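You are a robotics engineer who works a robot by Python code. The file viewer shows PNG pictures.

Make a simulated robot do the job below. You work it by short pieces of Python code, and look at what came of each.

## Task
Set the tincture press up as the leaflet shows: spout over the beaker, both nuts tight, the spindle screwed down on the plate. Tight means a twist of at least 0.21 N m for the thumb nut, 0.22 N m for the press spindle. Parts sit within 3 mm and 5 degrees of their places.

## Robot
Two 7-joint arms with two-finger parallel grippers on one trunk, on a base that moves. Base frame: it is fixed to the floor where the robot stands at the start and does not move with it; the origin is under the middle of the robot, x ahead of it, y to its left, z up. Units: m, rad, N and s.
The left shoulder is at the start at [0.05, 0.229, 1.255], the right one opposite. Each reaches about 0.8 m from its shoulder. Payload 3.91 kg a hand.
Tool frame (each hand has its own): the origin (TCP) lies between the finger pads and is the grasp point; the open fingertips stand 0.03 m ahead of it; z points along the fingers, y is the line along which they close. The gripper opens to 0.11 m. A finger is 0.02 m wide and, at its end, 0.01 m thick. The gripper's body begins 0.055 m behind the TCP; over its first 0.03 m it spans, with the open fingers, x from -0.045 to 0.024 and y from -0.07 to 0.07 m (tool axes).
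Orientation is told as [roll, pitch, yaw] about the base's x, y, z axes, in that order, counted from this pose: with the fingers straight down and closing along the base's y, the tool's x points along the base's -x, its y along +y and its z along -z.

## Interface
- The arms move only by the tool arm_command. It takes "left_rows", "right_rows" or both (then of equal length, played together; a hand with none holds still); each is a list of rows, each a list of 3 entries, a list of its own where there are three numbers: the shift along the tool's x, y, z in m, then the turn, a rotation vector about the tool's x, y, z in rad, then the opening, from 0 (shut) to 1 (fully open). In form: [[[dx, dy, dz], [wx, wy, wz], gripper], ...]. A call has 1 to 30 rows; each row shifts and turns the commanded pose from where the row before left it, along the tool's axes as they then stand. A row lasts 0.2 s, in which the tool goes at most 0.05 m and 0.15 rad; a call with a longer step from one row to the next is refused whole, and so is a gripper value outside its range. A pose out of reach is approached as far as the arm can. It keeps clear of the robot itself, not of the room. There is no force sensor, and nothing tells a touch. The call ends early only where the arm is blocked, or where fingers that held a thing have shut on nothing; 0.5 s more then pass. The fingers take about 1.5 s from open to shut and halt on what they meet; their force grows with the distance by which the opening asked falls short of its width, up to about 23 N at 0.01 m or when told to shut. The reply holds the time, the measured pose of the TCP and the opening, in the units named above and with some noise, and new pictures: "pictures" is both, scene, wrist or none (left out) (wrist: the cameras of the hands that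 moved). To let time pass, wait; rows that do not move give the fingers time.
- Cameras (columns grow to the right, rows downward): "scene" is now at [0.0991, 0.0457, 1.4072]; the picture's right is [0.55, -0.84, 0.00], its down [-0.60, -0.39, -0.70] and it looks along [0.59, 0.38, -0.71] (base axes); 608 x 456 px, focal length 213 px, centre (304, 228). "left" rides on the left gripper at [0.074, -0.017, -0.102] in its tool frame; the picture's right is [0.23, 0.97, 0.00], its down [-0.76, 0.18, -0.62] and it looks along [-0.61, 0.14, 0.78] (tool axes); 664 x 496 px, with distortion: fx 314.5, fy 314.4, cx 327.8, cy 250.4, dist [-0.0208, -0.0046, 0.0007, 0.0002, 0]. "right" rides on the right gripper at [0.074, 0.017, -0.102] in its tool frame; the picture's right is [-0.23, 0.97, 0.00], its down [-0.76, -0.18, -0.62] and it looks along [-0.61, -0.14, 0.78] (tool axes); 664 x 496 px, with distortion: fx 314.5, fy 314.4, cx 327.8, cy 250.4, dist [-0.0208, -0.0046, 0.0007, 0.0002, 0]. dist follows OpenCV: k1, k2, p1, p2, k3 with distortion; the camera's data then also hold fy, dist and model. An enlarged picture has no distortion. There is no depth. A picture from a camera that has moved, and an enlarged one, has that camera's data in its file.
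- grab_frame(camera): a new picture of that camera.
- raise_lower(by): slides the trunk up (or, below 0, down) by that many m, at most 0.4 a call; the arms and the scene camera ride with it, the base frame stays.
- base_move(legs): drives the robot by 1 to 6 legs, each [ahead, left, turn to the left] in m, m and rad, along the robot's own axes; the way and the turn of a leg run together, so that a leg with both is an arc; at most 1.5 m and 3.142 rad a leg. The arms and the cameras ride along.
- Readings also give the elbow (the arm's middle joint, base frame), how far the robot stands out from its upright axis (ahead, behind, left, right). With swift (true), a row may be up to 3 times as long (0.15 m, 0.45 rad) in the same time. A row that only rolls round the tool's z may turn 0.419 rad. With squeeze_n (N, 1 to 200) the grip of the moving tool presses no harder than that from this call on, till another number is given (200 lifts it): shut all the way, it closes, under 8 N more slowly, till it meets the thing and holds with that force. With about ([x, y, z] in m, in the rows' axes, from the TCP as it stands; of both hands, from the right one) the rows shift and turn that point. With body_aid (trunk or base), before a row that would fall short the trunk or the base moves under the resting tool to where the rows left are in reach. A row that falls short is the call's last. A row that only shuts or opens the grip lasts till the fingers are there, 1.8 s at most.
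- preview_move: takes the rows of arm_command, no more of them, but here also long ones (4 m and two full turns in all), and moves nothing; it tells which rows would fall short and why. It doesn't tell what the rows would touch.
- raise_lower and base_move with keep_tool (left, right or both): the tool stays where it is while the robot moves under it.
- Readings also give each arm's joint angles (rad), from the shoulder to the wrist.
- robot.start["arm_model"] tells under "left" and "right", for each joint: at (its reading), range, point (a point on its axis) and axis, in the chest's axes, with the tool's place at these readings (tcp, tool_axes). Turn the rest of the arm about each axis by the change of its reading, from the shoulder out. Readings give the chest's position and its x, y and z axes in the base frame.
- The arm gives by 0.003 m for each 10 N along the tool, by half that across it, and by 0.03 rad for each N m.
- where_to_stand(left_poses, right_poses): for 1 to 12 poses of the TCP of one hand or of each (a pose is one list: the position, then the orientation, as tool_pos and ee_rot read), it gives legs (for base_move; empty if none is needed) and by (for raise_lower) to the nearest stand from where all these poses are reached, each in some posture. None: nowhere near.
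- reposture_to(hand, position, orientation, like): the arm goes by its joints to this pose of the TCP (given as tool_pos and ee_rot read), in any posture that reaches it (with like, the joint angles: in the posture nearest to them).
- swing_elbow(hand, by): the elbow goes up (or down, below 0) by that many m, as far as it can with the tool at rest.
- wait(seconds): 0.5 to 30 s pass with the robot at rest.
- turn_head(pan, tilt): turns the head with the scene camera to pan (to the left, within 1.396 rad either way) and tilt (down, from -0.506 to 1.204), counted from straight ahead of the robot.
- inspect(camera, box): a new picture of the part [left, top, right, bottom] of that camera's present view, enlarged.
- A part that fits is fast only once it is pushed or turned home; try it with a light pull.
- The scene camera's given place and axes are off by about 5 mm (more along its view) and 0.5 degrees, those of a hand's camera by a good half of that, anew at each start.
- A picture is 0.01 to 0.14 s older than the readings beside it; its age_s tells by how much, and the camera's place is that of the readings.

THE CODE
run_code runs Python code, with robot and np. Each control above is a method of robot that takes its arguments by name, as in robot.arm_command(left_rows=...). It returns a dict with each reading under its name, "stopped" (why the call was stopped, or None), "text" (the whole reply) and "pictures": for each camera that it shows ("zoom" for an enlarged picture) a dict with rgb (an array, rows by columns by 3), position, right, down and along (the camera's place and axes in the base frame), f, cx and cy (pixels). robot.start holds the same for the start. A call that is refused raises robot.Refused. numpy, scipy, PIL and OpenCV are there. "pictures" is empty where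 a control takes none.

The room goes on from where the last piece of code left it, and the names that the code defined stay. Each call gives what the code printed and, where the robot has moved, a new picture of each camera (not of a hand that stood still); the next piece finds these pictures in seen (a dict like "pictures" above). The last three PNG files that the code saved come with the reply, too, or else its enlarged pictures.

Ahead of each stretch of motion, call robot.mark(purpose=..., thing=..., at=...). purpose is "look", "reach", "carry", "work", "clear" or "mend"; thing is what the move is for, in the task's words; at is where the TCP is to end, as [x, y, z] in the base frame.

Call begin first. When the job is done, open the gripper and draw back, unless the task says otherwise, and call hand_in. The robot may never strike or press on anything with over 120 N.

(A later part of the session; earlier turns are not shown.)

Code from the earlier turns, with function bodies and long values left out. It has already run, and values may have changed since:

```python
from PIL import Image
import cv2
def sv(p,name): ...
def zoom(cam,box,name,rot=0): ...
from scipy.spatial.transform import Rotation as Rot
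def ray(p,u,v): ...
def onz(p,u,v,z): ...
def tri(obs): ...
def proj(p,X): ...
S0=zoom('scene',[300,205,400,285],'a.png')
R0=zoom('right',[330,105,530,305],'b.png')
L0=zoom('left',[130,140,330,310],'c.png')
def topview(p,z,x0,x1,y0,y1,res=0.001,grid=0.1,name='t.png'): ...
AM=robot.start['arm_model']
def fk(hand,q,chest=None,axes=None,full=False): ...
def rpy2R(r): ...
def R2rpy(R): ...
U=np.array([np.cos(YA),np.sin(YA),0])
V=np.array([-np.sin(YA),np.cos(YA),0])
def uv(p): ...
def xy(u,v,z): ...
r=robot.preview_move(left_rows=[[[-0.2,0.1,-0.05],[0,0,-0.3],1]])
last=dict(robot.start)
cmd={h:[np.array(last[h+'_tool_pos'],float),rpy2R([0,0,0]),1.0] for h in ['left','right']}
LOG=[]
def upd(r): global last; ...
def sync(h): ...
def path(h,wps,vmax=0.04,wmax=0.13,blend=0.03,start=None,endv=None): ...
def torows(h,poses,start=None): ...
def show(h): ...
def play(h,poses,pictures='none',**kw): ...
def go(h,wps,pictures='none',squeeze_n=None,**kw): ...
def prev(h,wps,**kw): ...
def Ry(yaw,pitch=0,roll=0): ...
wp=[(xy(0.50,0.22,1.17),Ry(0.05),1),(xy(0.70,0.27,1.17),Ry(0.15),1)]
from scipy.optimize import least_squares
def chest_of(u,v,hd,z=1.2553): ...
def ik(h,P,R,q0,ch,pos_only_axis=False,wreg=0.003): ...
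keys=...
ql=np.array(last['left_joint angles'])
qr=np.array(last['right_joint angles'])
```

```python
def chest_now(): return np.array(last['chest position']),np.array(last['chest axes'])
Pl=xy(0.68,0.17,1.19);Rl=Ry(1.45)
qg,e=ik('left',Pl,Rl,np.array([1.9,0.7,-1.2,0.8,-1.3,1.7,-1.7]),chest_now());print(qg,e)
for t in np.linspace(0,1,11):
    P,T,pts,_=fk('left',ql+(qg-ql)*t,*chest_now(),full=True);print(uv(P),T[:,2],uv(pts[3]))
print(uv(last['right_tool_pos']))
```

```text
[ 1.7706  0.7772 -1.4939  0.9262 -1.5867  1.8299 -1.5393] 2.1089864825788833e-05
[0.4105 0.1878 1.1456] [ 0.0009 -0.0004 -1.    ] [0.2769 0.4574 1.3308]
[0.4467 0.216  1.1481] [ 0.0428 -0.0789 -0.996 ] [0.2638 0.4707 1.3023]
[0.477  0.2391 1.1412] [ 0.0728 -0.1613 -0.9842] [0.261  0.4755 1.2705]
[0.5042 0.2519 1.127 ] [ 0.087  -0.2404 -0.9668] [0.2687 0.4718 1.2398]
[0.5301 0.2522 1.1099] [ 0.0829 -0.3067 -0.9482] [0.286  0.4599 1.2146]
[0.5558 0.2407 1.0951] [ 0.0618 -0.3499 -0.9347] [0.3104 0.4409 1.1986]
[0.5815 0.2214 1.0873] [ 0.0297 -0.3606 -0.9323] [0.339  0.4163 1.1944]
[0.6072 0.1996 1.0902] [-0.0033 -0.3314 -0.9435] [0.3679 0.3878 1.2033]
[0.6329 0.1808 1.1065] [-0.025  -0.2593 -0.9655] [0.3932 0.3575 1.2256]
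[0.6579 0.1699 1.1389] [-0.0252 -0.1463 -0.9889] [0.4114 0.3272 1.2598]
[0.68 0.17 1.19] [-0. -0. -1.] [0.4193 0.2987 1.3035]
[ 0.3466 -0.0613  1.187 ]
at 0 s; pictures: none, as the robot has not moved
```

```python
def leaf_clear(p):
    u,v,z=uv(p);a=np.array([0.47,0.828]);b=np.array([0.617,1.08]);x=np.array([u,z])
    t=np.clip((x-a)@(b-a)/((b-a)@(b-a)),0,1);d=np.linalg.norm(x-a-t*(b-a));dv=max(0.09-v,v-0.495,0)
    return np.hypot(d,dv)
for (u,v,z) in [(0.5,0.17,1.22),(0.52,0.2,1.25),(0.6,0.17,1.27),(0.66,0.17,1.27)]:
  for seed in ([1.9,0.7,-1.2,0.8,-1.3,1.7,-1.7],[2.4,0.9,-1.9,1.5,-1.3,1.7,-1.2],[1.0,1.2,-0.6,1.5,-1.3,1.7,-1.2]):
    qg,e=ik('left',xy(u,v,z),Ry(1.2),np.array(seed),chest_now())
    c=[];zs=[]
    for t in np.linspace(0,1,21):
        P,T=fk('left',ql+(qg-ql)*t,*chest_now());zs.append(P[2])
        c.append(min(leaf_clear(P+T@[0,s*0.065,0.03]) for s in (-1,0,1)))
    print((u,v,z),np.round(qg,2),'%.4f'%e,'clear %.3f'%min(c),'zmin %.3f'%min(zs))
```

```text
(0.5, 0.17, 1.22) [ 1.82  1.18 -1.37  1.84 -1.35  1.96 -1.23] 0.0001 clear 0.122 zmin 1.146
(0.5, 0.17, 1.22) [ 2.32  1.16 -1.99  1.84 -1.22  1.76 -1.29] 0.0000 clear 0.124 zmin 1.143
(0.5, 0.17, 1.22) [ 1.74  1.17 -1.28  1.84 -1.37  1.99 -1.22] 0.0001 clear 0.121 zmin 1.146
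(0.52, 0.2, 1.25) [ 2.02  1.19 -1.54  1.71 -1.33  1.99 -1.37] 0.0001 clear 0.122 zmin 1.146
(0.52, 0.2, 1.25) [ 2.36  1.16 -1.97  1.71 -1.23  1.86 -1.41] 0.0000 clear 0.123 zmin 1.146
(0.52, 0.2, 1.25) [ 2.02  1.19 -1.54  1.71 -1.33  1.99 -1.37] 0.0002 clear 0.122 zmin 1.146
(0.6, 0.17, 1.27) [ 1.98  0.93 -1.53  1.28 -1.43  1.99 -1.55] 0.0000 clear 0.073 zmin 1.143
(0.6, 0.17, 1.27) [ 2.23  0.9  -1.96  1.29 -1.23  1.83 -1.59] 0.0000 clear 0.072 zmin 1.129
(0.6, 0.17, 1.27) [ 1.98  0.93 -1.53  1.29 -1.43  1.99 -1.55] 0.0002 clear 0.073 zmin 1.143
(0.66, 0.17, 1.27) [ 1.92  0.74 -1.48  0.89 -1.58  1.99 -1.78] 0.0000 clear 0.030 zmin 1.119
(0.66, 0.17, 1.27) [ 2.12  0.72 -1.94  0.89 -1.26  1.83 -1.81] 0.0001 clear 0.017 zmin 1.096
(0.66, 0.17, 1.27) [ 1.91  0.74 -1.47  0.89 -1.58  1.99 -1.78] 0.0002 clear 0.030 zmin 1.120
at 0 s; pictures: none, as the robot has not moved
```

```python
Pl=xy(0.60,0.17,1.265);Rl=Ry(1.4)
qg,e=ik('left',Pl,Rl,np.array([2.05,0.93,-1.68,1.28,-1.4,1.9,-1.4]),chest_now());print(qg,e)
robot.mark(purpose='look',thing='press parts behind the leaflet',at=list(map(float,Pl)))
r=upd(robot.reposture_to(hand='left',position=list(map(float,Pl)),orientation=[0,0,1.4],like=list(map(float,qg))))
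print(r['text']);cmd['left']=[Pl,Rl,1.0];show('left')
```

```text
[ 2.0559  0.932  -1.6733  1.2967 -1.3653  1.9248 -1.3552] 3.086079479696577e-06
t: 5.1
left_tool_pos: [0.4963, 0.3777, 1.265]
left_ee_rot: [0.0, 0.003, 1.399]
left_gripper_width: 0.1101
left_joint angles: [2.126, 0.923, -1.789, 1.292, -1.309, 1.88, -1.368]
left_elbow: [0.2237, 0.4671, 1.3627]
right_tool_pos: [0.3451, 0.0699, 1.1869]
right_ee_rot: [0.001, 0.0, 0.0]
right_gripper_width: 0.1099
right_joint angles: [1.742, 0.047, -1.347, 1.679, -1.372, 1.778, -1.471]
right_elbow: [0.3546, -0.2234, 1.3128]
trunk travel left (down, up): [-0.475, 0.028]
robot x, y, heading: [0.0013, 0.0047, 0.0]
stands out: [0.567, 0.295, 0.528, 0.295]
chest position: [-0.0003, -0.0002, 1.2554]
chest axes: [[1.0, 0.0, 0.0], [0.0, 1.0, 0.0], [0.0, 0.0, 1.0]]
head pan, tilt: [0.579, 0.796]
left t 5.1 uvz [0.6002 0.1697 1.265 ] err mm(uvz) [ 0.1521 -0.3283  0.    ] rpy [0.    0.003 1.399] rerr [-0.003   0.0005 -0.001 ] w 0.1101 
   q [ 2.126  0.923 -1.789  1.292 -1.309  1.88  -1.368] elbow [0.3792 0.3527 1.3627] stopped None
at 5 s; pictures: scene, left
```

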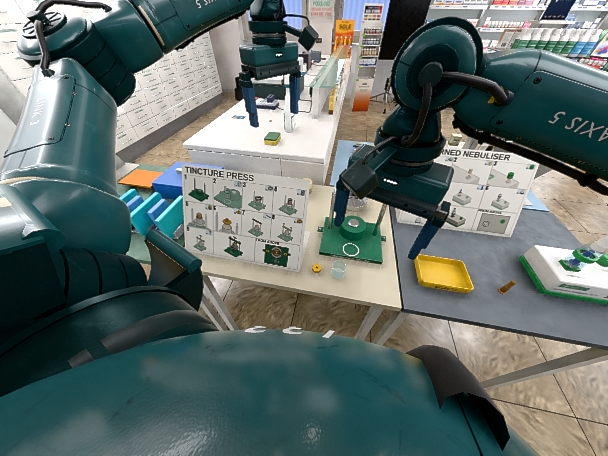

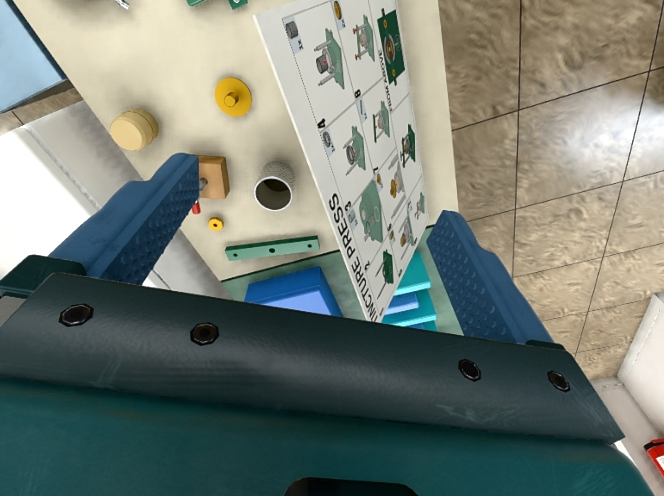

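```python
L1=seen['left']
L1a=zoom('left',[95,60,275,195],'a.png')
L1b=zoom('left',[170,145,340,275],'b.png')
zoom('scene',[180,160,315,260],'c.png')
for k,(a,b,z) in {'plate':(233,96,0.83),'bag':(129,133,0.875),'basket':(273,193,0.895),'nut2':(215,225,0.835),'barL':(237,252,0.84),'barC':(272,250,0.84),'barR':(307,246,0.84),'block':(205,183,0.86),'tabcorner':(219,281,0.825),'tabfront':(456,200,0.825)}.items():
    print(k,uv(onz(L1,a,b,z)))
```

```text
plate [0.7555 0.1624 0.83  ]
bag [0.921  0.1522 0.875 ]
basket [0.7434 0.3109 0.895 ]
nut2 [0.9071 0.367  0.835 ]
barL [0.8953 0.441  0.84  ]
barC [0.8212 0.4596 0.84  ]
barR [0.7461 0.473  0.84  ]
block [0.862  0.2703 0.86  ]
tabcorner [0.9885 0.5167 0.825 ]
tabfront [0.433  0.4679 0.825 ]
at 5 s; pictures: a.png, b.png, c.png
```

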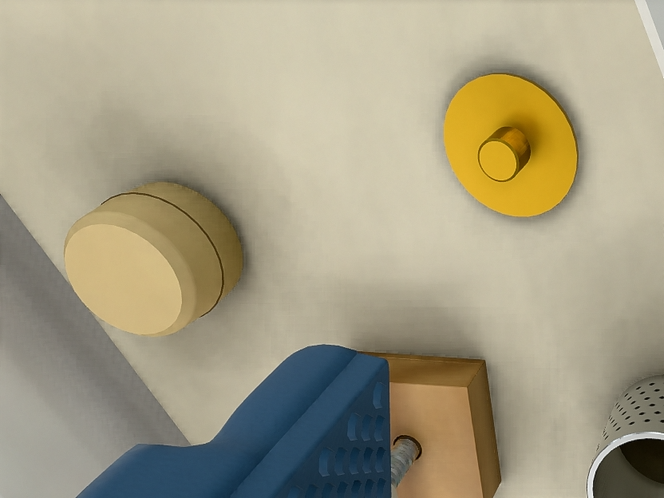

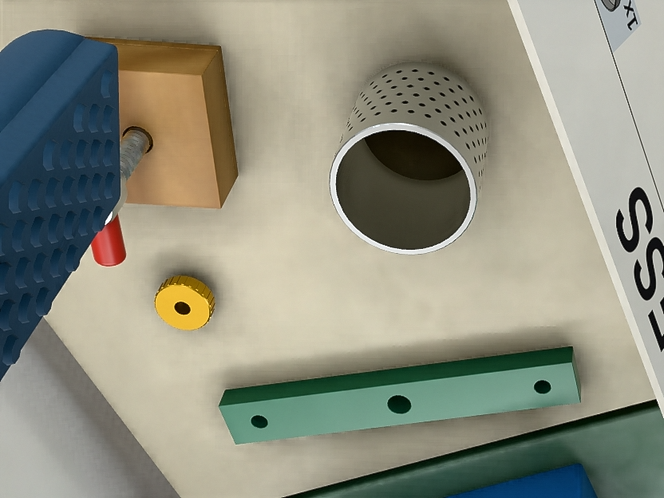

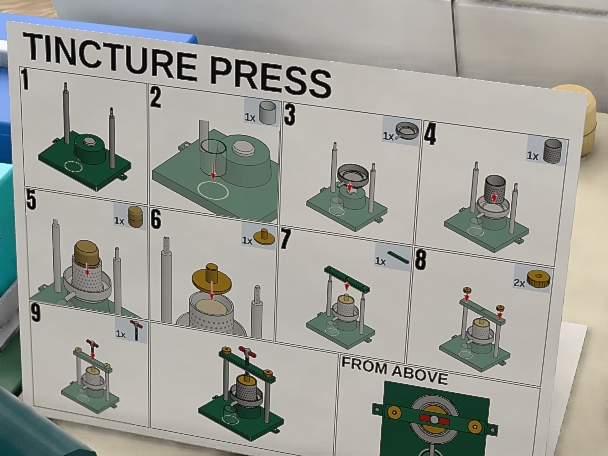

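```python
zoom('left',[325,115,385,180],'a.png',-90)
zoom('left',[300,25,360,90],'b.png',-90)
zoom('scene',[185,205,250,240],'c.png')
```

```text
at 5 s; pictures: a.png, b.png, c.png
```

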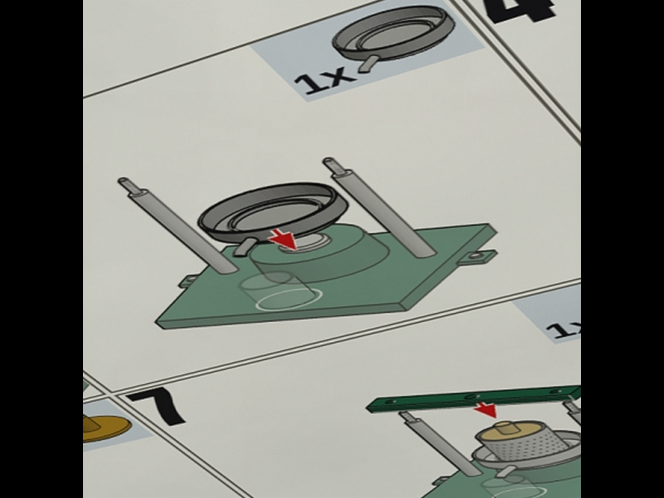

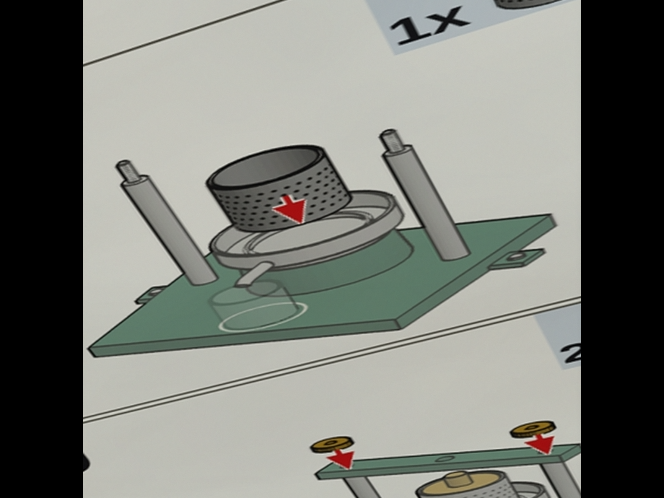

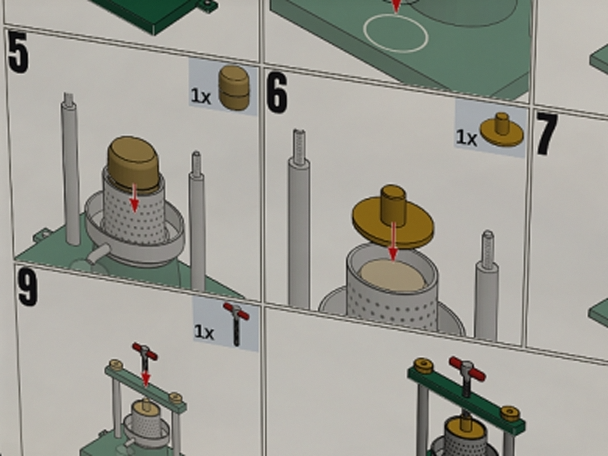

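```python
th=-0.3;tg=xy(0.21,0.09,0)[:2]
Vm=np.array([[np.sin(th)/th,-(1-np.cos(th))/th],[(1-np.cos(th))/th,np.sin(th)/th]])
al=np.linalg.solve(Vm,tg);print(al)
robot.mark(purpose='reach',thing='beaker',at=[0.512,0.126,1.187])
r=upd(robot.base_move(legs=[[float(al[0]),float(al[1]),th]]));print(r['text'])
sync('left');sync('right');print(uv(last['chest position']))
```

```text
[0.1371 0.1838]
t: 11.4
left_tool_pos: [0.7058, 0.3785, 1.2647]
left_ee_rot: [0.001, 0.004, 1.143]
left_gripper_width: 0.1101
left_joint angles: [2.126, 0.923, -1.789, 1.293, -1.309, 1.88, -1.368]
left_elbow: [0.4643, 0.5325, 1.3599]
right_tool_pos: [0.4814, 0.1194, 1.1887]
right_ee_rot: [-0.001, -0.001, -0.258]
right_gripper_width: 0.1099
right_joint angles: [1.742, 0.047, -1.347, 1.679, -1.372, 1.778, -1.471]
right_elbow: [0.419, -0.1635, 1.3149]
trunk travel left (down, up): [-0.476, 0.027]
robot x, y, heading: [0.1285, 0.143, -0.257]
stands out: [0.567, 0.295, 0.528, 0.295]
chest position: [0.1303, 0.1413, 1.2551]
chest axes: [[0.9671, -0.2544, 0.0], [0.2544, 0.9671, 0.0], [0.0, 0.0, 1.0]]
head pan, tilt: [0.579, 0.796]
stopped in leg 1: the robot was blocked (the scanner: something stands in the base's way); the commanded pose is now the measured one
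[0.173  0.0838 1.2551]
at 11 s; pictures: scene, right, left
```

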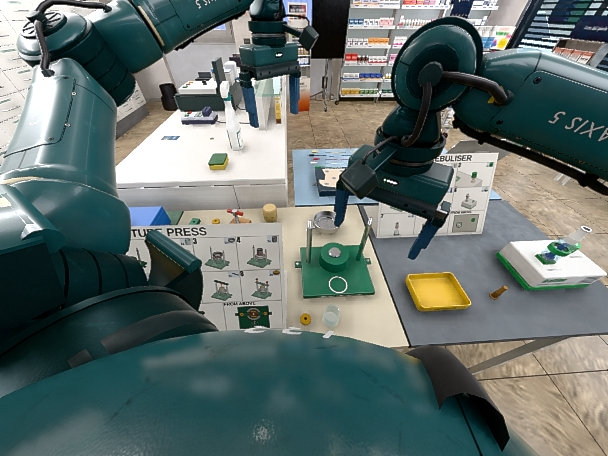

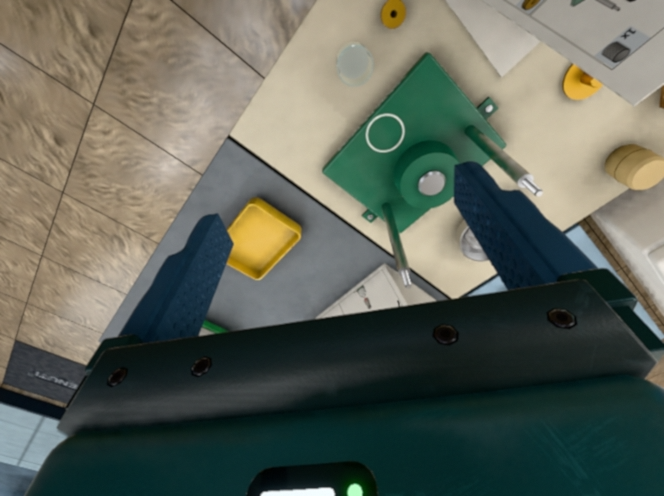

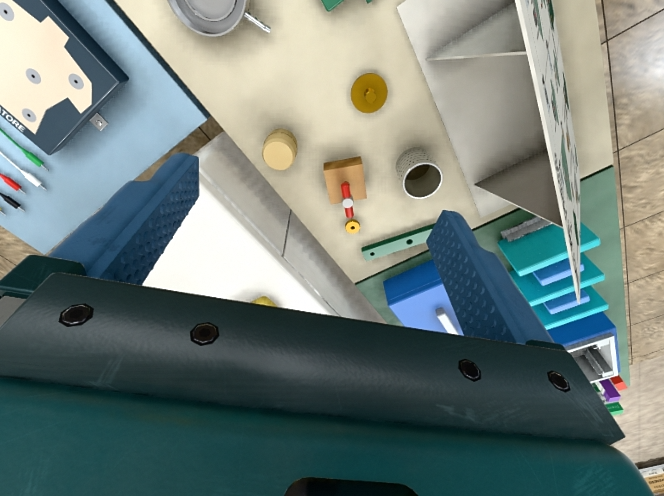

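```python
FULL={}
def full(cam):
    FULL[cam]=robot.grab_frame(camera=cam)['pictures'][cam];FULL[cam]['cam']=cam;return FULL[cam]
PICS={}
def snap(cam,P,size=0.08,name=None,key=None):
    p=full(cam);H,W=p['rgb'].shape[:2]
    c=proj(p,P)[0];d=(np.array(P)-p['position'])@p['along']
    h=min(H,max(H/6,p['f']*size/d));w=h*W/H
    l=np.clip(c[0]-w/2,0,W-w);t=np.clip(c[1]-h/2,0,H-h)
    z=robot.inspect(camera=cam,box=[int(l),int(t),int(l+w),int(t+h)])['pictures']['zoom'];z['cam']=cam;z['t']=last['t']
    if name: sv(z,name)
    if key: PICS[key]=z
    return z
def mosaic(ims,name,cols=2):
    ims=[np.asarray(i['rgb'] if isinstance(i,dict) else i).astype(np.uint8) for i in ims]
    H=max(i.shape[0] for i in ims);W=max(i.shape[1] for i in ims);rows=(len(ims)+cols-1)//cols
    M=np.zeros((rows*H,cols*W,3),np.uint8)
    for k,i in enumerate(ims): M[k//cols*H:k//cols*H+i.shape[0],k%cols*W:k%cols*W+i.shape[1]]=i
    Image.fromarray(M).save(name)
for k,p,c,t in [('S0',S0,'scene',0),('R0',R0,'right',0),('L0',L0,'left',0),('L1a',L1a,'left',5.1),('L1b',L1b,'left',5.1)]:
    p['cam']=c;p['t']=t;PICS[k]=p
snap('right',xy(0.52,-0.01,0.84),0.2,'a.png','R2a')
snap('right',xy(0.68,-0.06,0.93),0.24,'b.png','R2b')
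snap('scene',xy(0.6,-0.04,0.88),0.32,'c.png','S2a')
for h in ['left','right']:
    p=full(h);R=rpy2R(last[h+'_ee_rot']);print(R.T@(p['position']-last[h+'_tool_pos']),R.T@p['along'],R.T@p['right'])
    p=robot.start['pictures'][h];R=rpy2R(robot.start[h+'_ee_rot']);print(R.T@(p['position']-robot.start[h+'_tool_pos']),R.T@p['along'],R.T@p['right'])
```

```text
[ 0.071  -0.0147 -0.1032] [-0.6066  0.141   0.7825] [0.2266 0.974  0.0001]
[ 0.0727 -0.0156 -0.1035] [-0.608   0.1417  0.781 ] [0.2279 0.9737 0.0007]
[ 0.0735  0.0162 -0.1035] [-0.6045 -0.141   0.7839] [-0.2287  0.9735 -0.0012]
[ 0.0744  0.0142 -0.1053] [-0.6071 -0.1433  0.7817] [-0.2284  0.9736  0.0011]
at 11 s; pictures: a.png, b.png, c.png
```

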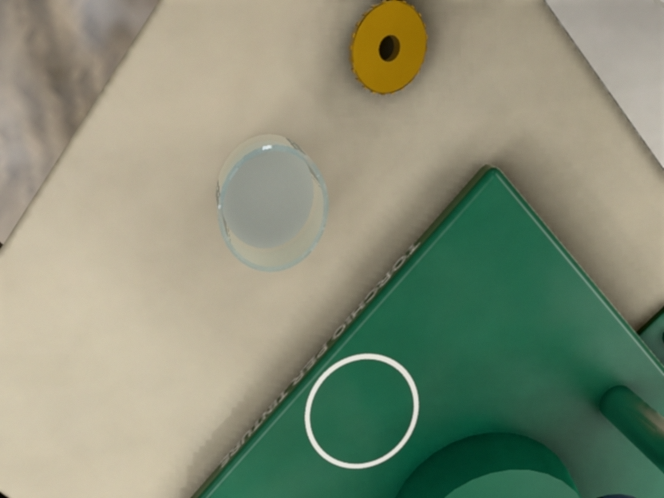

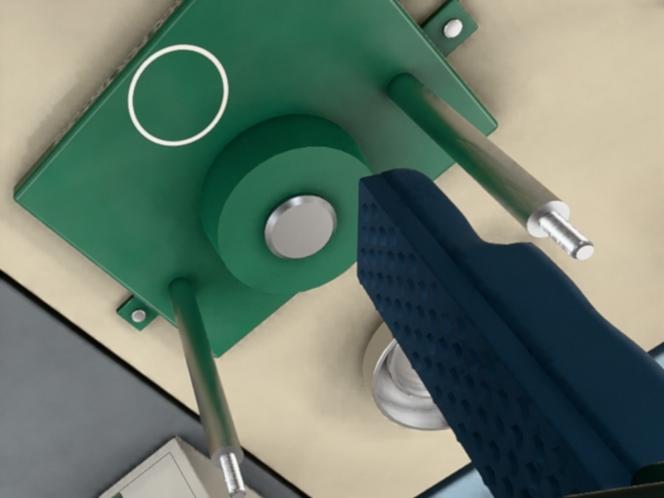

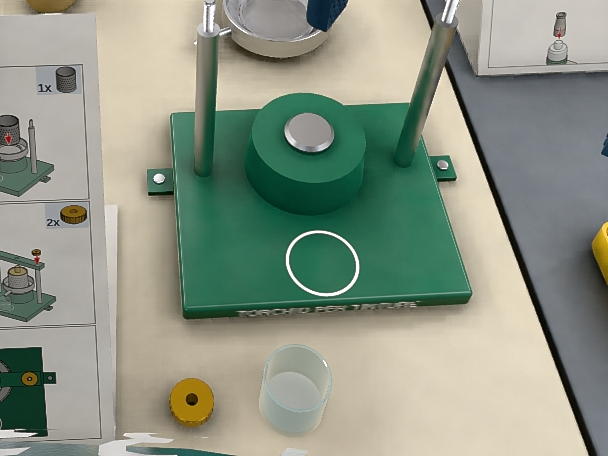

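```python
from scipy.ndimage import map_coordinates,gaussian_filter
def circ(C,r,n=90,a0=0,a1=2*np.pi,N=None):
    a=np.linspace(a0,a1,n,endpoint=False)
    if N is None: return np.array(C)+r*(np.outer(np.cos(a),U)+np.outer(np.sin(a),V))
    e1=U-N*(U@N);e1/=np.linalg.norm(e1);e2=np.cross(N,e1)
    return np.array(C)+r*(np.outer(np.cos(a),e1)+np.outer(np.sin(a),e2))
def samp(img,q):
    q=q.astype(np.float32);sh=q.shape[:-1];q=q.reshape(-1,q.shape[-2],2)
    return cv2.remap(img,q[...,0],q[...,1],cv2.INTER_LINEAR,borderMode=cv2.BORDER_REPLICATE).reshape(*sh,-1)
def fitc(p,px,z,r,dc=0.002,dr=0.0015,ridge=False,arc=None,C=None,sig=0.8,mask=None):
    img=cv2.GaussianBlur(np.asarray(p['rgb']).astype(np.float32),(0,0),sig)
    C=onz(p,px[0],px[1],z) if C is None else np.array(C,float)
    mpp=np.linalg.norm(C-p['position'])/p['f']*0.8
    a=np.linspace(0,2*np.pi,120,endpoint=False) if arc is None else np.concatenate([np.radians(np.arange(x,y,3)) for x,y in arc])
    D=np.outer(np.cos(a),U)+np.outer(np.sin(a),V)
    q=proj(p,C+r*D);H,W=img.shape[:2];ok=(q[:,0]>3)&(q[:,0]<W-4)&(q[:,1]>3)&(q[:,1]<H-4)
    if mask is not None: ok&=mask(q[:,0],q[:,1])
    D=D[ok]
    def prof(C,rs):
        P=C+rs[:,None,None]*D[None]
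        f=lambda P:samp(img,proj(p,P.reshape(-1,3)).reshape(len(rs),len(D),2))
        if ridge: return f(P).sum(-1)-0.5*(f(P+D*4*mpp).sum(-1)+f(P-D*4*mpp).sum(-1))
        return np.linalg.norm(f(P+D*mpp)-f(P-D*mpp),axis=-1)
    st=max(mpp,dc/8);best=(-1e9,)
    rs=np.arange(r-dr,r+dr+1e-9,max(min(st,dr/2),1e-5))
    for dx in np.arange(-dc,dc+1e-9,st):
        for dy in np.arange(-dc,dc+1e-9,st):
            c=C+[dx,dy,0];s=np.sqrt(np.maximum(prof(c,rs),0)).mean(1);i=s.argmax()
            if s[i]>best[0]: best=(s[i],c,rs[i])
    _,C,r=best
    for it in range(3):
        rs=r+np.linspace(-2.5,2.5,41)*mpp;g=prof(C,rs);i=g.argmax(0);w=g.max(0);ok=(i>0)&(i<40)&(w>0.3*np.median(w))
        E=(C+rs[i][:,None]*D)[ok]
        s=least_squares(lambda x:np.linalg.norm(E[:,:2]-x[:2],axis=1)-x[2],[C[0],C[1],r],loss='cauchy',f_scale=0.5*mpp,x_scale=1e-3,xtol=1e-12,ftol=1e-12,gtol=1e-15)
        C=np.array([s.x[0],s.x[1],C[2]]);r=s.x[2]
    return dict(C=C,r=r,px=proj(p,C)[0],k=r/(p['position'][2]-C[2]),rms=np.median(np.abs(s.fun))/mpp,n=len(E),E=proj(p,E))
def draw(p,curves,pts=(),col=(255,0,0),scale=1):
    im=np.asarray(p['rgb']).astype(np.uint8).copy()
    if scale!=1: im=cv2.resize(im,None,fx=scale,fy=scale,interpolation=cv2.INTER_CUBIC)
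    for c in curves:
        for q in (proj(p,c)+0.5)*scale-0.5:
            if 0<=q[0]<im.shape[1]-1 and 0<=q[1]<im.shape[0]-1: cv2.circle(im,(int(q[0]*16),int(q[1]*16)),10,col,-1,cv2.LINE_AA,4)
    for P in pts:
        q=(proj(p,P)[0]+0.5)*scale-0.5;cv2.drawMarker(im,(int(round(q[0])),int(round(q[1]))),(255,0,255),cv2.MARKER_CROSS,9,1)
    return im
a=snap('left',xy(0.84,0.16,0.85),0.2,None,'L2a')
b=snap('left',xy(0.83,0.33,0.88),0.2,None,'L2b')
c=snap('left',xy(0.85,-0.03,0.84),0.17,None,'L2c')
d=snap('scene',xy(0.7,-0.06,1.0),0.16,None,'S2b')
mosaic([a,b,c,d],'a.png')
```

```text
at 11 s; pictures: a.png
```

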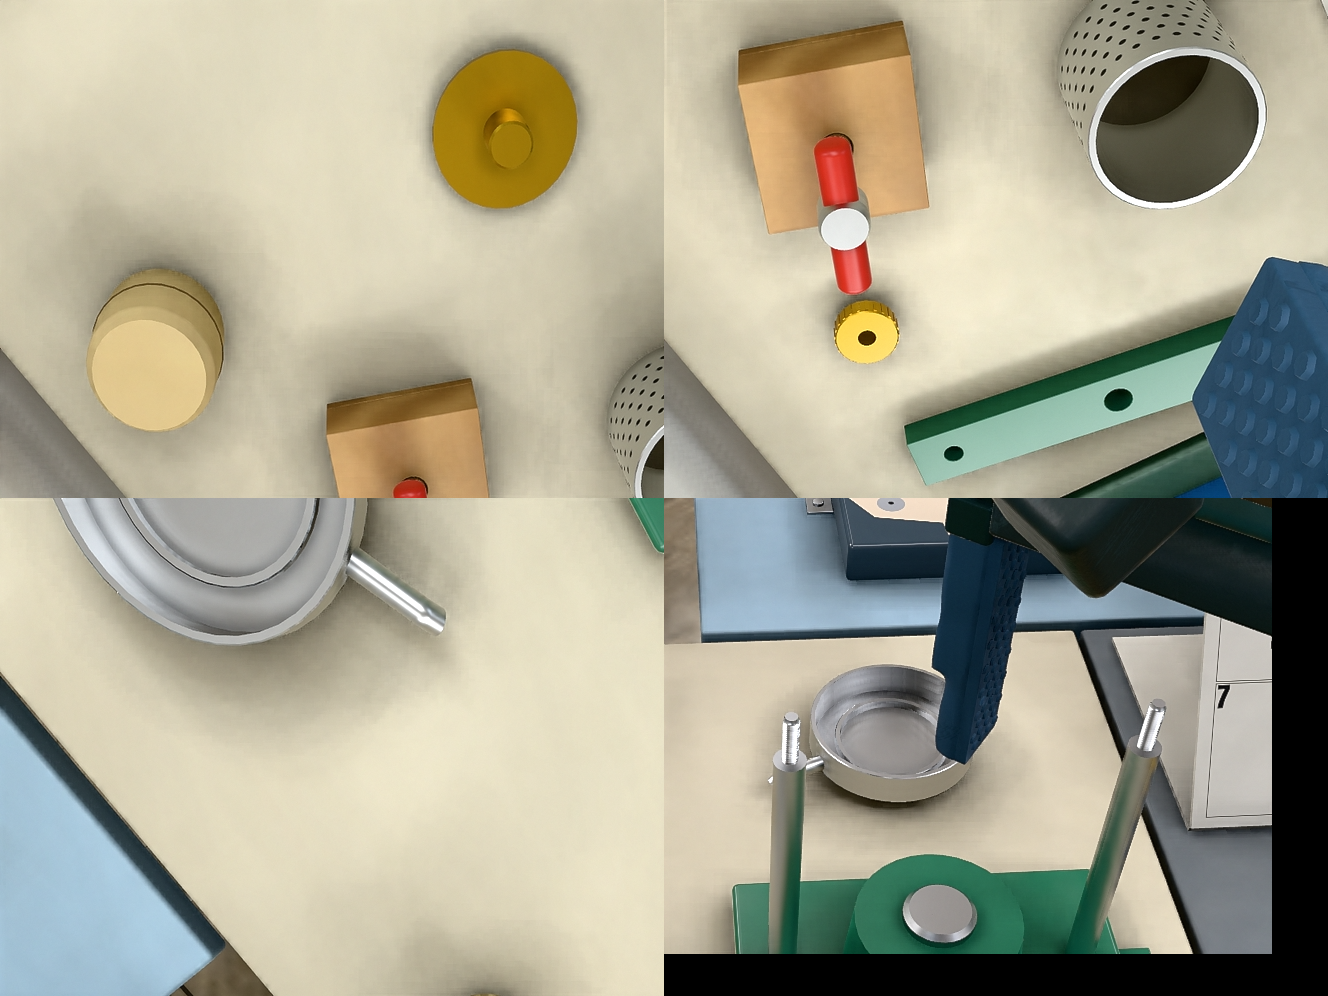

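```python
OBS={}  # (feature,pickey)->(px,k,sigma)
def ob(f,key,px,k=None,s=1.0): OBS[(f,key)]=(np.array(px,float),k,s)
def obc(f,key,px,z,r,usek=True,**kw):
    c=fitc(PICS[key],px,z,r,**kw);ob(f,key,c['px'],c['k'] if usek else None,0.5)
    print(f,key,c['px'],'uv',uv(c['C']),'r %.4f rms %.2f n %d'%(c['r'],c['rms'],c['n']));return c
for key,px in [('S0',(309,253.5)),('R0',(278,272.5)),('L0',(214,271)),('R2a',(362,411)),('S2a',(322,263))]:
    obc('ring',key,px,0.84,0.0235,ridge=True,dr=0.003)
for key,px in [('S0',(115,355.5)),('R0',(367.5,71.5)),('L0',(337,84.5)),('R2a',(389.5,48)),('S2a',(191.5,399))]:
    obc('nut1',key,px,0.835,0.0035,False,dc=0.001,dr=0.0008)
for key,px in [('S0',(326,99.5)),('R0',(346,396)),('R2b',(303,229)),('S2b',(276,411))]:
    obc('boss',key,px,0.885,0.015,dc=0.001,dr=0.001)
for key,px in [('L1a',(511,145)),('L2a',(505,129))]: obc('plate',key,px,0.83,0.0265,dr=0.002)
for key,px in [('L1a',(498,160)),('L2a',(510.5,145))]: obc('knob',key,px,0.855,0.007,False,dc=0.001,dr=0.001)
for key,px in [('L1a',(123,276)),('L2a',(149,374))]: obc('bagtop',key,px,0.88,0.02,dr=0.002)
for key,px in [('L1b',(182.5,308)),('L2b',(203,338))]: obc('nut2',key,px,0.835,0.0035,False,dc=0.001,dr=0.0008)
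for key,px in [('L1b',(259,421.5)),('L2b',(290,453))]: obc('barF',key,px,0.84,0.004,False,dc=0.001,dr=0.0008)
for key,px in [('L1b',(399.5,404)),('L2b',(454,400))]: obc('barC',key,px,0.84,0.0055,False,dc=0.001,dr=0.001)
for key,px in [('L1b',(403,189)),('L2b',(513,129))]: obc('basketin',key,px,0.895,0.028,dc=0.002,dr=0.0015)
for key,px in [('S0',(496.5,185)),('R0',(191.5,415.5)),('L0',(101,401)),('R2b',(138.5,317)),('S2a',(443,164))]: ob('boltR',key,px)
for key,px in [('S0',(134.5,132)),('R2b',(454,28.5)),('S2a',(159.5,178))]: ob('boltL',key,px)
ob('studL','R2b',(585,252));ob('studL','S2b',(127.5,219));ob('studR','R2b',(238,495),s=2);ob('studR','S2b',(494,205.5))
CAL={c:np.zeros(6) for c in ['scene','left','right']};SHOT={};FT={}
def apply(p,d):
    A=np.stack([p['right'],p['down'],p['along']],1);B=A@Rot.from_rotvec(d[3:]).as_matrix()
    q=dict(p);q['position']=p['position']+A@d[:3];q['right'],q['down'],q['along']=B.T;return q
def cal(p,shot=True): return apply(p,CAL[p['cam']]+(SHOT.get((p['cam'],p.get('t')),0) if shot else 0))
def bundle(sp=0.0003,sr=0.0004,verbose=True,names=None):
    fs=sorted({f for f,_ in OBS});fs=[f for f in fs if len({(PICS[k]['cam'],PICS[k]['t']) for g,k in OBS if g==f})>1]
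    sh=sorted({(PICS[k]['cam'],PICS[k]['t']) for f,k in OBS if f in fs});cs=list(CAL)
    keys=sorted({k for f,k in OBS if f in fs})
    X0=[]
    for f in fs:
        P=tri([(cal(PICS[k]),*o[0]) for (g,k),o in OBS.items() if g==f])[0]
        ks=[o[1]*(PICS[k]['position'][2]-P[2]) for (g,k),o in OBS.items() if g==f and o[1]]
        X0+=list(P)+[np.mean(ks) if ks else 0]
    nf=len(X0);x0=np.r_[X0,np.concatenate([CAL[c] for c in cs]),np.zeros(6*len(sh))]
    pri=np.r_[[0.004,0.004,0.006]+[0.007]*3,([0.0025,0.0025,0.004]+[0.004]*3)*2,np.tile([sp]*3+[sr]*3,len(sh))]
    byk={k:[(fs.index(f),f,o) for (f,kk),o in OBS.items() if kk==k and f in fs] for k in keys}
    def res(x,rep=False):
        F=x[:nf].reshape(-1,4);C=x[nf:nf+18].reshape(3,6);Sh=x[nf+18:].reshape(-1,6);out=[]
        for k in keys:
            p=PICS[k];q=apply(p,C[cs.index(p['cam'])]+Sh[sh.index((p['cam'],p['t']))])
            pr=proj(q,F[[i for i,_,_ in byk[k]],:3])
            for (i,f,o),pp in zip(byk[k],pr):
                e=(pp-o[0])/o[2];out+=list(e)
                if o[1]: out.append((o[1]*(q['position'][2]-F[i,2])-F[i,3])/0.0001)
                if rep and np.linalg.norm(e)>2.5: print('   big',f,k,pp-o[0])
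        return np.r_[out,x[nf:]/pri,F[:,3]*1e-3]
    s=least_squares(res,x0,x_scale=1e-3,loss='soft_l1',f_scale=2.0);x=s.x
    sd=np.sqrt(np.diag(np.linalg.inv(s.jac.T@s.jac)))
    for i,c in enumerate(cs): CAL[c]=x[nf+6*i:nf+6*i+6]
    for i,k in enumerate(sh): SHOT[k]=x[nf+18+6*i:nf+24+6*i]
    for i,f in enumerate(fs): FT[f]=x[4*i:4*i+4]
    if verbose:
        res(x,True);print('cost',2*s.cost,'dof',len(s.fun)-len(x)-len(fs))
        for i,c in enumerate(cs): print(c,np.round(CAL[c]*1000,1),'+-',np.round(sd[nf+6*i:nf+6*i+6]*1000,1))
        for i,f in enumerate(fs):
            if names is None or f in names: print('%-9s'%f,uv(FT[f][:3]),'r %.4f'%FT[f][3],np.round(sd[4*i:4*i+3]*1000,1))
bundle()
for k in SHOT: print(k,np.round(SHOT[k]*1000,1))
```

```text
ring S0 [308.4189 252.4872] uv [ 0.5869 -0.0566  0.84  ] r 0.0257 rms 0.13 n 120
ring R0 [277.07   273.5938] uv [ 0.5928 -0.0689  0.84  ] r 0.0259 rms 0.13 n 120
ring L0 [212.7818 272.1612] uv [ 0.5908 -0.0623  0.84  ] r 0.0260 rms 0.11 n 87
ring R2a [361.1297 412.832 ] uv [ 0.5992 -0.0671  0.84  ] r 0.0258 rms 0.10 n 120
ring S2a [321.9404 261.8987] uv [ 0.597  -0.0556  0.84  ] r 0.0257 rms 0.13 n 120
nut1 S0 [114.417  354.9225] uv [0.4953 0.0451 0.835 ] r 0.0040 rms 0.13 n 120
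nut1 R0 [366.9812  71.2875] uv [0.4999 0.0338 0.835 ] r 0.0040 rms 0.12 n 120
nut1 L0 [336.7431  84.157 ] uv [0.4974 0.0399 0.835 ] r 0.0041 rms 0.12 n 120
nut1 R2a [389.0289  47.9824] uv [0.5061 0.0355 0.835 ] r 0.0040 rms 0.10 n 120
nut1 S2a [191.3581 398.8909] uv [0.5045 0.0459 0.835 ] r 0.0040 rms 0.10 n 120
boss S0 [326.5357  97.061 ] uv [ 0.6753 -0.0561  0.885 ] r 0.0162 rms 0.25 n 108
boss R0 [346.5756 397.2591] uv [ 0.6824 -0.0684  0.885 ] r 0.0165 rms 0.16 n 109
boss R2b [301.5789 230.8901] uv [ 0.6879 -0.0668  0.885 ] r 0.0164 rms 0.16 n 99
boss S2b [276.1198 410.6622] uv [ 0.6853 -0.0553  0.885 ] r 0.0162 rms 0.14 n 104
plate L1a [510.2313 147.5803] uv [0.7569 0.1645 0.83  ] r 0.0290 rms 0.13 n 120
plate L2a [504.0858 131.6354] uv [0.7601 0.1629 0.83  ] r 0.0290 rms 0.31 n 120
knob L1a [497.6009 160.3272] uv [0.7561 0.1643 0.855 ] r 0.0077 rms 0.11 n 116
knob L2a [510.7633 145.6072] uv [0.76   0.1627 0.855 ] r 0.0077 rms 0.13 n 87
bagtop L1a [123.3633 280.4291] uv [0.9246 0.1533 0.88  ] r 0.0234 rms 0.17 n 120
bagtop L2a [148.8045 376.2695] uv [0.9258 0.1527 0.88  ] r 0.0234 rms 0.14 n 120
nut2 L1b [181.912  307.8302] uv [0.907  0.3674 0.835 ] r 0.0041 rms 0.12 n 120
nut2 L2b [202.572  337.6623] uv [0.9083 0.3661 0.835 ] r 0.0041 rms 0.12 n 120
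barF L1b [258.9546 421.4026] uv [0.9028 0.4471 0.84  ] r 0.0046 rms 0.13 n 120
barF L2b [289.33   453.2089] uv [0.9054 0.445  0.84  ] r 0.0047 rms 0.14 n 120
barC L1b [398.8443 404.2078] uv [0.8217 0.4605 0.84  ] r 0.0066 rms 0.15 n 120
barC L2b [453.9494 399.5467] uv [0.8245 0.4585 0.84  ] r 0.0066 rms 0.13 n 120
basketin L1b [402.8919 191.4447] uv [0.7444 0.3134 0.895 ] r 0.0296 rms 0.12 n 120
basketin L2b [512.3084 131.226 ] uv [0.7487 0.3114 0.895 ] r 0.0296 rms 0.13 n 120
cost 16.39749757240294 dof 39
scene [ 3.9 -1.4 -8.1 -1.   6.8 -5.9] +- [2.5 2.3 2.8 3.2 3.5 3.1]
left [ 0.8  0.9  5.7 -1.8  3.4  0.5] +- [1.7 1.9 2.9 3.1 2.3 2. ]
right [-0.1  0.1  1.3  0.   1.8 -3.1] +- [1.7 1.7 2.6 2.7 2.8 2.9]
bagtop    [0.9295 0.1605 0.8677] r 0.0238 [2.4 2.6 3.8]
barC      [0.8265 0.4756 0.8234] r -0.0000 [2.5 3.9 4.1]
barF      [0.9095 0.4618 0.8234] r 0.0000 [2.6 3.9 4.1]
basketin  [0.7489 0.3262 0.8761] r 0.0305 [2.1 3.1 3.8]
boltL     [0.6969 0.0528 0.8112] r -0.0000 [2.5 2.3 4.2]
boltR     [ 0.6995 -0.1915  0.8113] r 0.0000 [2.5 1.7 3.8]
boss      [ 0.6969 -0.069   0.8699] r 0.0170 [2.  1.7 3.4]
knob      [0.7608 0.1723 0.8354] r 0.0000 [2.  2.6 3.9]
nut1      [0.5084 0.0361 0.8172] r -0.0000 [1.8 1.7 2.9]
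nut2      [0.9113 0.3781 0.8222] r 0.0000 [2.5 3.5 4. ]
plate     [0.7608 0.1723 0.8115] r 0.0298 [2.  2.6 4. ]
ring      [ 0.6058 -0.0701  0.8212] r 0.0269 [1.8 1.7 3.1]
studL     [0.697  0.0156 1.0151] r -0.0000 [4.  2.3 4.8]
studR     [ 0.6879 -0.1487  1.0253] r -0.0000 [12.9  2.1 11.5]
('left', 0) [ 0.  0.  0. -0.  0.  0.]
('left', 5.1) [-0.   0.   0.1  0.   0.  -0. ]
('left', 11.4) [-0.  -0.  -0.1 -0.  -0.   0. ]
('right', 0) [ 0.2 -0.1 -0.   0.1  0.2  0. ]
('right', 11.4) [-0.2  0.1  0.  -0.1 -0.1 -0.1]
('scene', 0) [ 0.1  0.  -0.1 -0.   0.1 -0. ]
('scene', 11.4) [-0.  -0.   0.   0.  -0.1  0. ]
at 11 s; pictures: none, as the robot has not moved
```

```python
CAMP={'left':np.array([0.074,-0.017,-0.102]),'right':np.array([0.074,0.017,-0.102])}
def _ax(s):
    r=np.array([s*0.2282,0.9736,0]);r/=np.linalg.norm(r);h=np.array([-r[1],r[0],0]);a=h*0.6245+np.array([0,0,0.781]);a/=np.linalg.norm(a)
    return np.stack([r,np.cross(a,r),a],1)
CAMA={'left':_ax(1),'right':_ax(-1)}
def toolpose(p):
    A=np.stack([p['right'],p['down'],p['along']],1);R=Rot.from_matrix(A@CAMA[p['cam']].T).as_matrix()
    return p['position']-R@CAMP[p['cam']],R
def line(a,b,n=25): return np.linspace(a,b,n)
def padlines(P,R,w):
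    out=[]
    for s in (-1,1):
        y=s*w/2
        for a,b in [([-.01,y,.03],[.01,y,.03]),([-.01,y,.03],[-.01,y,-.03]),([.01,y,.03],[.01,y,-.03]),([0,y,.03],[0,y,-.03])]:
            out.append(P+line(a,b)@R.T)
    return out
ims=[]
for h in ['left','right']:
    P,R=toolpose(full(h));print(h,P,last[h+'_tool_pos'],R2rpy(R),last[h+'_ee_rot'],fk(h,last[h+'_joint angles'],*chest_now())[0])
    for s in (-1,1):
        z=snap(h,P+R@[0,s*0.055,0.012],0.05,None,'F%s%d'%(h,s));ims.append(draw(z,padlines(P,R,0.11)))
mosaic(ims,'a.png')
for h in ['left','right']:
    p=dict(robot.start['pictures'][h]);p['cam']=h;P,R=toolpose(p);print(P,R2rpy(R),AM[h]['tcp'],R2rpy(np.array(AM[h]['tool_axes']).T))
```

```text
left [0.7051 0.3819 1.2657] [0.7058, 0.3785, 1.2647] [0.0004 0.0062 1.1413] [0.001, 0.004, 1.143] [0.7062 0.3808 1.2647]
right [0.4813 0.1188 1.1898] [0.4814, 0.1194, 1.1887] [ 0.0013  0.0034 -0.2585] [-0.001, -0.001, -0.258] [0.4818 0.1205 1.1883]
[0.3129 0.3262 1.1465] [ 0.0003 -0.      0.0007] [0.3124, 0.3258, -0.1097] [-0.0001 -0.0003  0.0012]
[0.3445 0.067  1.1902] [ 0.0002  0.0011 -0.0002] [0.3456, 0.0689, -0.0667] [ 0.0001  0.     -0.0004]
at 11 s; pictures: a.png
```

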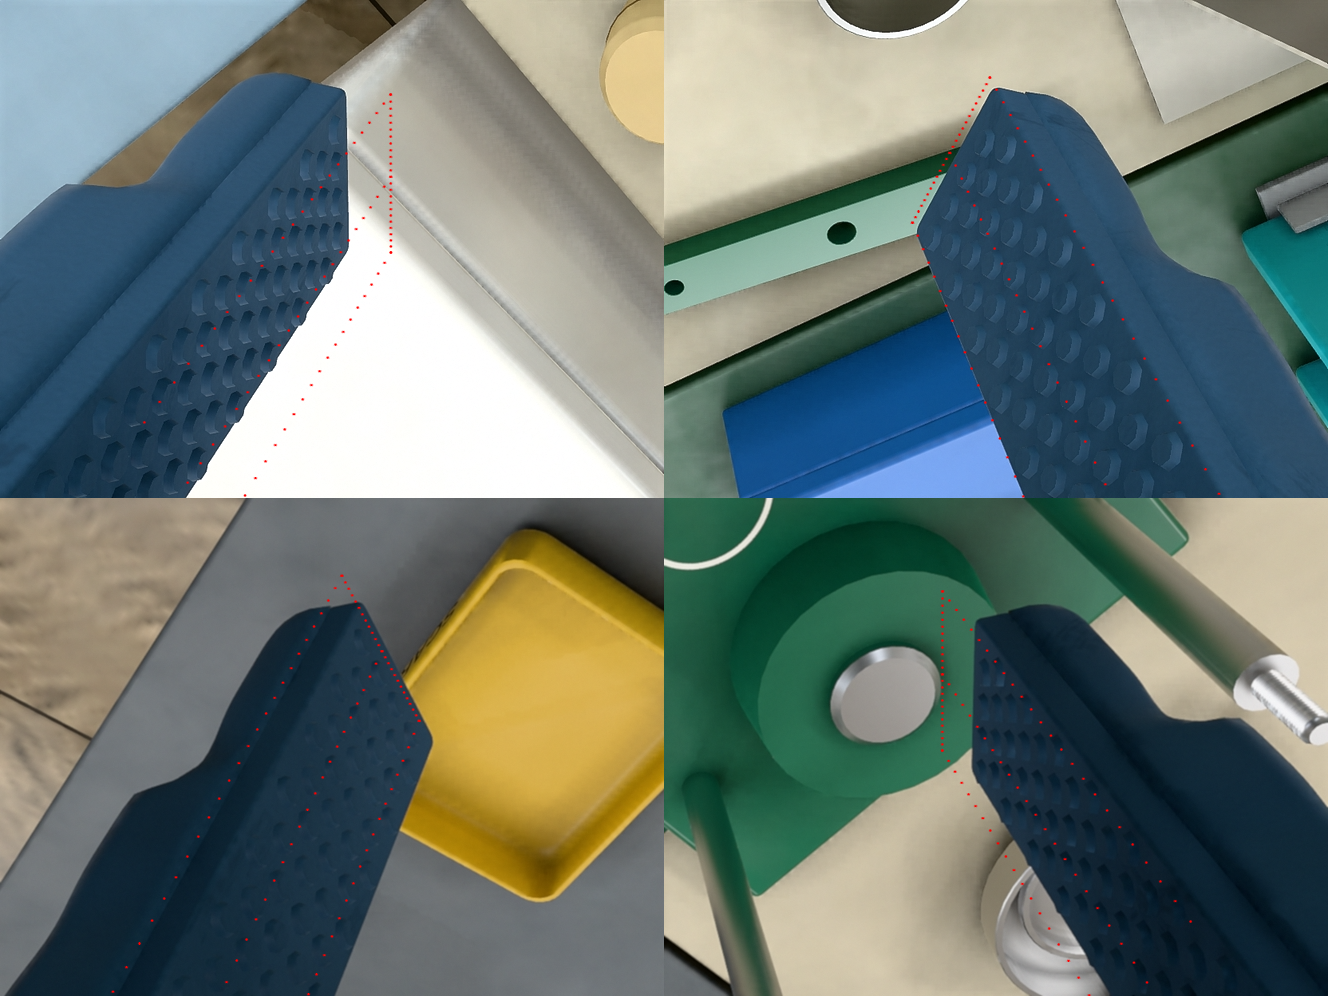

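```python
LOG.insert(0,{k:v for k,v in robot.start.items() if k!='pictures'})
def logat(t): return [l for l in LOG if l.get('t')==t][-1]
def chest_avg(l):
    L=[m for m in LOG if 'chest position' in m and np.linalg.norm(np.array(m['chest position'][:2])-l['chest position'][:2])<0.005 and abs(m['chest axes'][0][1]-l['chest axes'][0][1])<0.003]
    c=np.mean([m['chest position'] for m in L],0)
    Lz=[m['chest position'][2] for m in L if abs(m['trunk travel left (down, up)'][0]-l['trunk travel left (down, up)'][0])<0.0005]
    c[2]=np.mean(Lz)
    return c,np.array(l['chest axes'])
def fused(h,l,campose=None):
    a=fk(h,l[h+'_joint angles'],*chest_avg(l));b=(np.array(l[h+'_tool_pos']),rpy2R(l[h+'_ee_rot']))
    L=[a,b]+([campose] if campose else []);w=np.array([3,1,1.][:len(L)]);w/=w.sum()
    return sum(x[0]*k for x,k in zip(L,w)),Rot.from_matrix([x[1] for x in L]).mean().as_matrix()
def refit(p):
    if p['cam']=='scene': return p
    if 'raw' not in p: p['raw']=toolpose(p)
    h=p['cam'];P,R=fused(h,logat(p['t']),p['raw']);p['tool']=(P,R)
    p['position']=P+R@CAMP[h];p['right'],p['down'],p['along']=(R@CAMA[h]).T;return p
for k in PICS: refit(PICS[k])
_snap=snap
def snap(*a,**k): return refit(_snap(*a,**k))
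FOBS=[('Fleft-1',1,-1,0.11,(346,90)),('Fleft-1',-1,-1,0.11,(349,249)),('Fleft1',1,1,0.11,(330,87)),('Fleft1',-1,1,0.11,(252,231)),
('Fright-1',1,-1,0.11,(361,103)),('Fright-1',-1,-1,0.11,(434,244)),('Fright1',1,1,0.11,(311,121)),('Fright1',-1,1,0.11,(308,273))]
FING=np.array([0.01,0,0.03])
def bundle(sp=0.0006,sr=0.0008,verbose=True,names=None):
    global FING
    fs=sorted({f for f,_ in OBS});fs=[f for f in fs if len({(PICS[k]['cam'],PICS[k]['t']) for g,k in OBS if g==f})>1]
    sh=sorted({(PICS[k]['cam'],PICS[k]['t']) for f,k in OBS if f in fs});cs=list(CAL)
    keys=sorted({k for f,k in OBS if f in fs})
    X0=[]
    for f in fs:
        P=FT[f][:3] if f in FT else tri([(cal(PICS[k]),*o[0]) for (g,k),o in OBS.items() if g==f])[0]
        ks=[o[1]*(PICS[k]['position'][2]-P[2]) for (g,k),o in OBS.items() if g==f and o[1]]
        X0+=list(P)+[np.mean(ks) if ks else 0]
    nf=len(X0);x0=np.r_[X0,np.concatenate([CAL[c] for c in cs]),np.concatenate([SHOT.get(k,np.zeros(6)) for k in sh]),FING-[0.01,0,0.03]]
    pri=np.r_[[0.004,0.004,0.006]+[0.007]*3,([0.0025,0.0025,0.004]+[0.004]*3)*2,np.concatenate([[0.001]*6 if k[0]=='scene' else [sp]*3+[sr]*3 for k in sh]),0.001,0.001,0.0007]
    byk={k:[(fs.index(f),f,o) for (f,kk),o in OBS.items() if kk==k and f in fs] for k in keys}
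    def res(x,rep=False):
        F=x[:nf].reshape(-1,4);C=x[nf:nf+18].reshape(3,6);Sh=x[nf+18:-3].reshape(-1,6);fg=x[-3:]+[0.01,0,0.03];out=[]
        for k in keys:
            p=PICS[k];q=apply(p,C[cs.index(p['cam'])]+Sh[sh.index((p['cam'],p['t']))])
            pr=proj(q,F[[i for i,_,_ in byk[k]],:3])
            for (i,f,o),pp in zip(byk[k],pr):
                e=(pp-o[0])/o[2];out+=list(e)
                if o[1]: out.append((o[1]*(q['position'][2]-F[i,2])-F[i,3])/0.0001)
                if rep and np.linalg.norm(e)>3: print('   big',f,k,pp-o[0])
        for k,sx,sy,w,px in FOBS:
            p=PICS[k];P,R=p['tool'];e=proj(apply(p,C[cs.index(p['cam'])]),P+R@[sx*fg[0],sy*(w/2+fg[1]),fg[2]])[0]-px
            out+=list(e/1.5)
            if rep and np.linalg.norm(e)>2.5: print('   finger',k,sx,e)
        return np.r_[out,x[nf:]/pri,F[:,3]*1e-1]
    s=least_squares(res,x0,x_scale=1e-3,loss='soft_l1',f_scale=2.0,max_nfev=25);x=s.x
    sd=np.sqrt(np.diag(np.linalg.inv(s.jac.T@s.jac)))
    for i,c in enumerate(cs): CAL[c]=x[nf+6*i:nf+6*i+6]
    for i,k in enumerate(sh): SHOT[k]=x[nf+18+6*i:nf+24+6*i]
    for i,f in enumerate(fs): FT[f]=x[4*i:4*i+4]
    FING=x[-3:]+[0.01,0,0.03]
    if verbose:
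        res(x,True);print('cost',2*s.cost,'dof',len(s.fun)-len(x)-len(fs),'finger',FING)
        for i,c in enumerate(cs): print(c,np.round(CAL[c]*1000,1),'+-',np.round(sd[nf+6*i:nf+6*i+6]*1000,1))
        for i,f in enumerate(fs):
            if names is None or f in names: print('%-9s'%f,uv(FT[f][:3]),'r %.4f'%FT[f][3],np.round(sd[4*i:4*i+3]*1000,1))
for key,px in [('S0',(241,350)),('R0',(270,152)),('R2a',(273,208)),('S2a',(297,377))]: ob('bktop',key,px,s=2)
bundle()
for k in SHOT: print(k,np.round(SHOT[k]*1000,1))
```

```text
cost 18.718274423842267 dof 59 finger [0.0097 0.0006 0.0298]
scene [ 3.7  1.1 -7.9 -2.4  5.6 -6.8] +- [2.4 2.  2.2 3.2 3.5 2.6]
left [ 1.5 -1.   5.4  0.7  2.9 -1.9] +- [0.4 0.6 1.8 2.7 2.4 1.3]
right [-2.9 -2.5  0.3  1.   1.3 -3.8] +- [0.5 0.6 1.9 2.6 2.6 1.4]
bagtop    [0.9293 0.1577 0.8641] r 0.0239 [1.7 2.  3.8]
barC      [0.8253 0.4739 0.8185] r 0.0000 [1.4 3.5 4.2]
barF      [0.9087 0.4603 0.8186] r 0.0000 [1.5 3.7 4.2]
basketin  [0.7477 0.3237 0.8718] r 0.0307 [1.1 2.3 3.6]
bktop     [ 0.5046 -0.0331  0.8443] r -0.0000 [1.7 1.  3.7]
boltL     [0.6934 0.0535 0.8096] r 0.0000 [2.5 1.5 4.1]
boltR     [ 0.6965 -0.1905  0.8096] r 0.0000 [2.8 1.3 3.6]
boss      [ 0.6938 -0.0681  0.8681] r 0.0169 [2.3 1.  3.2]
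knob      [0.76   0.1691 0.8314] r -0.0000 [1.1 1.8 3.8]
nut1      [0.5051 0.0366 0.8162] r 0.0000 [1.4 0.9 2.8]
nut2      [0.9107 0.3762 0.8177] r -0.0000 [1.5 3.2 4.1]
plate     [0.7601 0.169  0.8075] r 0.0299 [1.1 1.8 4. ]
ring      [ 0.6026 -0.0693  0.8199] r 0.0268 [1.8 1.  3. ]
studL     [0.6918 0.0165 1.0152] r 0.0000 [3.8 1.8 4.5]
studR     [ 0.6859 -0.148   1.0226] r -0.0000 [13.3  1.9 11.8]
('left', 0) [ 0.  -0.   0.1  0.  -0.   0.1]
('left', 5.1) [-0.   0.   0.1  0.1  0.1 -0.1]
('left', 11.4) [-0.  -0.  -0.1 -0.  -0.   0.1]
('right', 0) [ 0.2 -0.1 -0.  -0.   0.2  0. ]
('right', 11.4) [-0.1  0.1 -0.  -0.  -0.1 -0.1]
('scene', 0) [ 0.  -0.1 -0.2  0.   0.  -0.1]
('scene', 11.4) [ 0.2  0.2  0.  -0.1  0.1 -0. ]
at 11 s; pictures: none, as the robot has not moved
```

```python
def sync(h):
    P,R=fused(h,last);cmd[h][0]=P;cmd[h][1]=R
def show(h):
    P,R=fused(h,last)
    print(h,'t',last['t'],'uvz',uv(P),'err mm(uvz)',np.round((uv(P)-uv(cmd[h][0]))*1000,1),'rpy',R2rpy(R),'rerr',Rot.from_matrix(R@cmd[h][1].T).as_rotvec(),'w',last[h+'_gripper_width'],'\n   q',np.array(last[h+'_joint angles']),'elbow',uv(last[h+'_elbow']),'trunk',last['trunk travel left (down, up)'],'stopped',last['stopped'])
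def mark(purpose,thing,at): robot.mark(purpose=purpose,thing=thing,at=[float(x) for x in at])
sync('left');sync('right')
B=xy(0.5046,-0.033,0.925)
wp=[(B,Ry(0.1),0.62)]
print(prev('right',wp+[(xy(0.5046,-0.033,0.845),None,None),(xy(0.55,-0.05,0.88),None,None),(xy(0.6026,-0.0693,0.86),None,None)]))
```

```text
Traceback (most recent call last):
  File "code26", line 8, in <module>
    sync('left');sync('right')
    ~~~~^^^^^^^^
  File "code26", line 3, in sync
    P,R=fused(h,last);cmd[h][0]=P;cmd[h][1]=R
        ~~~~~^^^^^^^^
  File "code25", line 12, in fused
    L=[a,b]+([campose] if campose else []);w=np.array([3,1,1.][:len(L)]);w/=w.sum()
                                                                         ^^^^^^^^^^
numpy._core._exceptions._UFuncOutputCastingError: Cannot cast ufunc 'divide' output from dtype('float64') to dtype('int64') with casting rule 'same_kind'
at 11 s; pictures: none, as the robot has not moved
```

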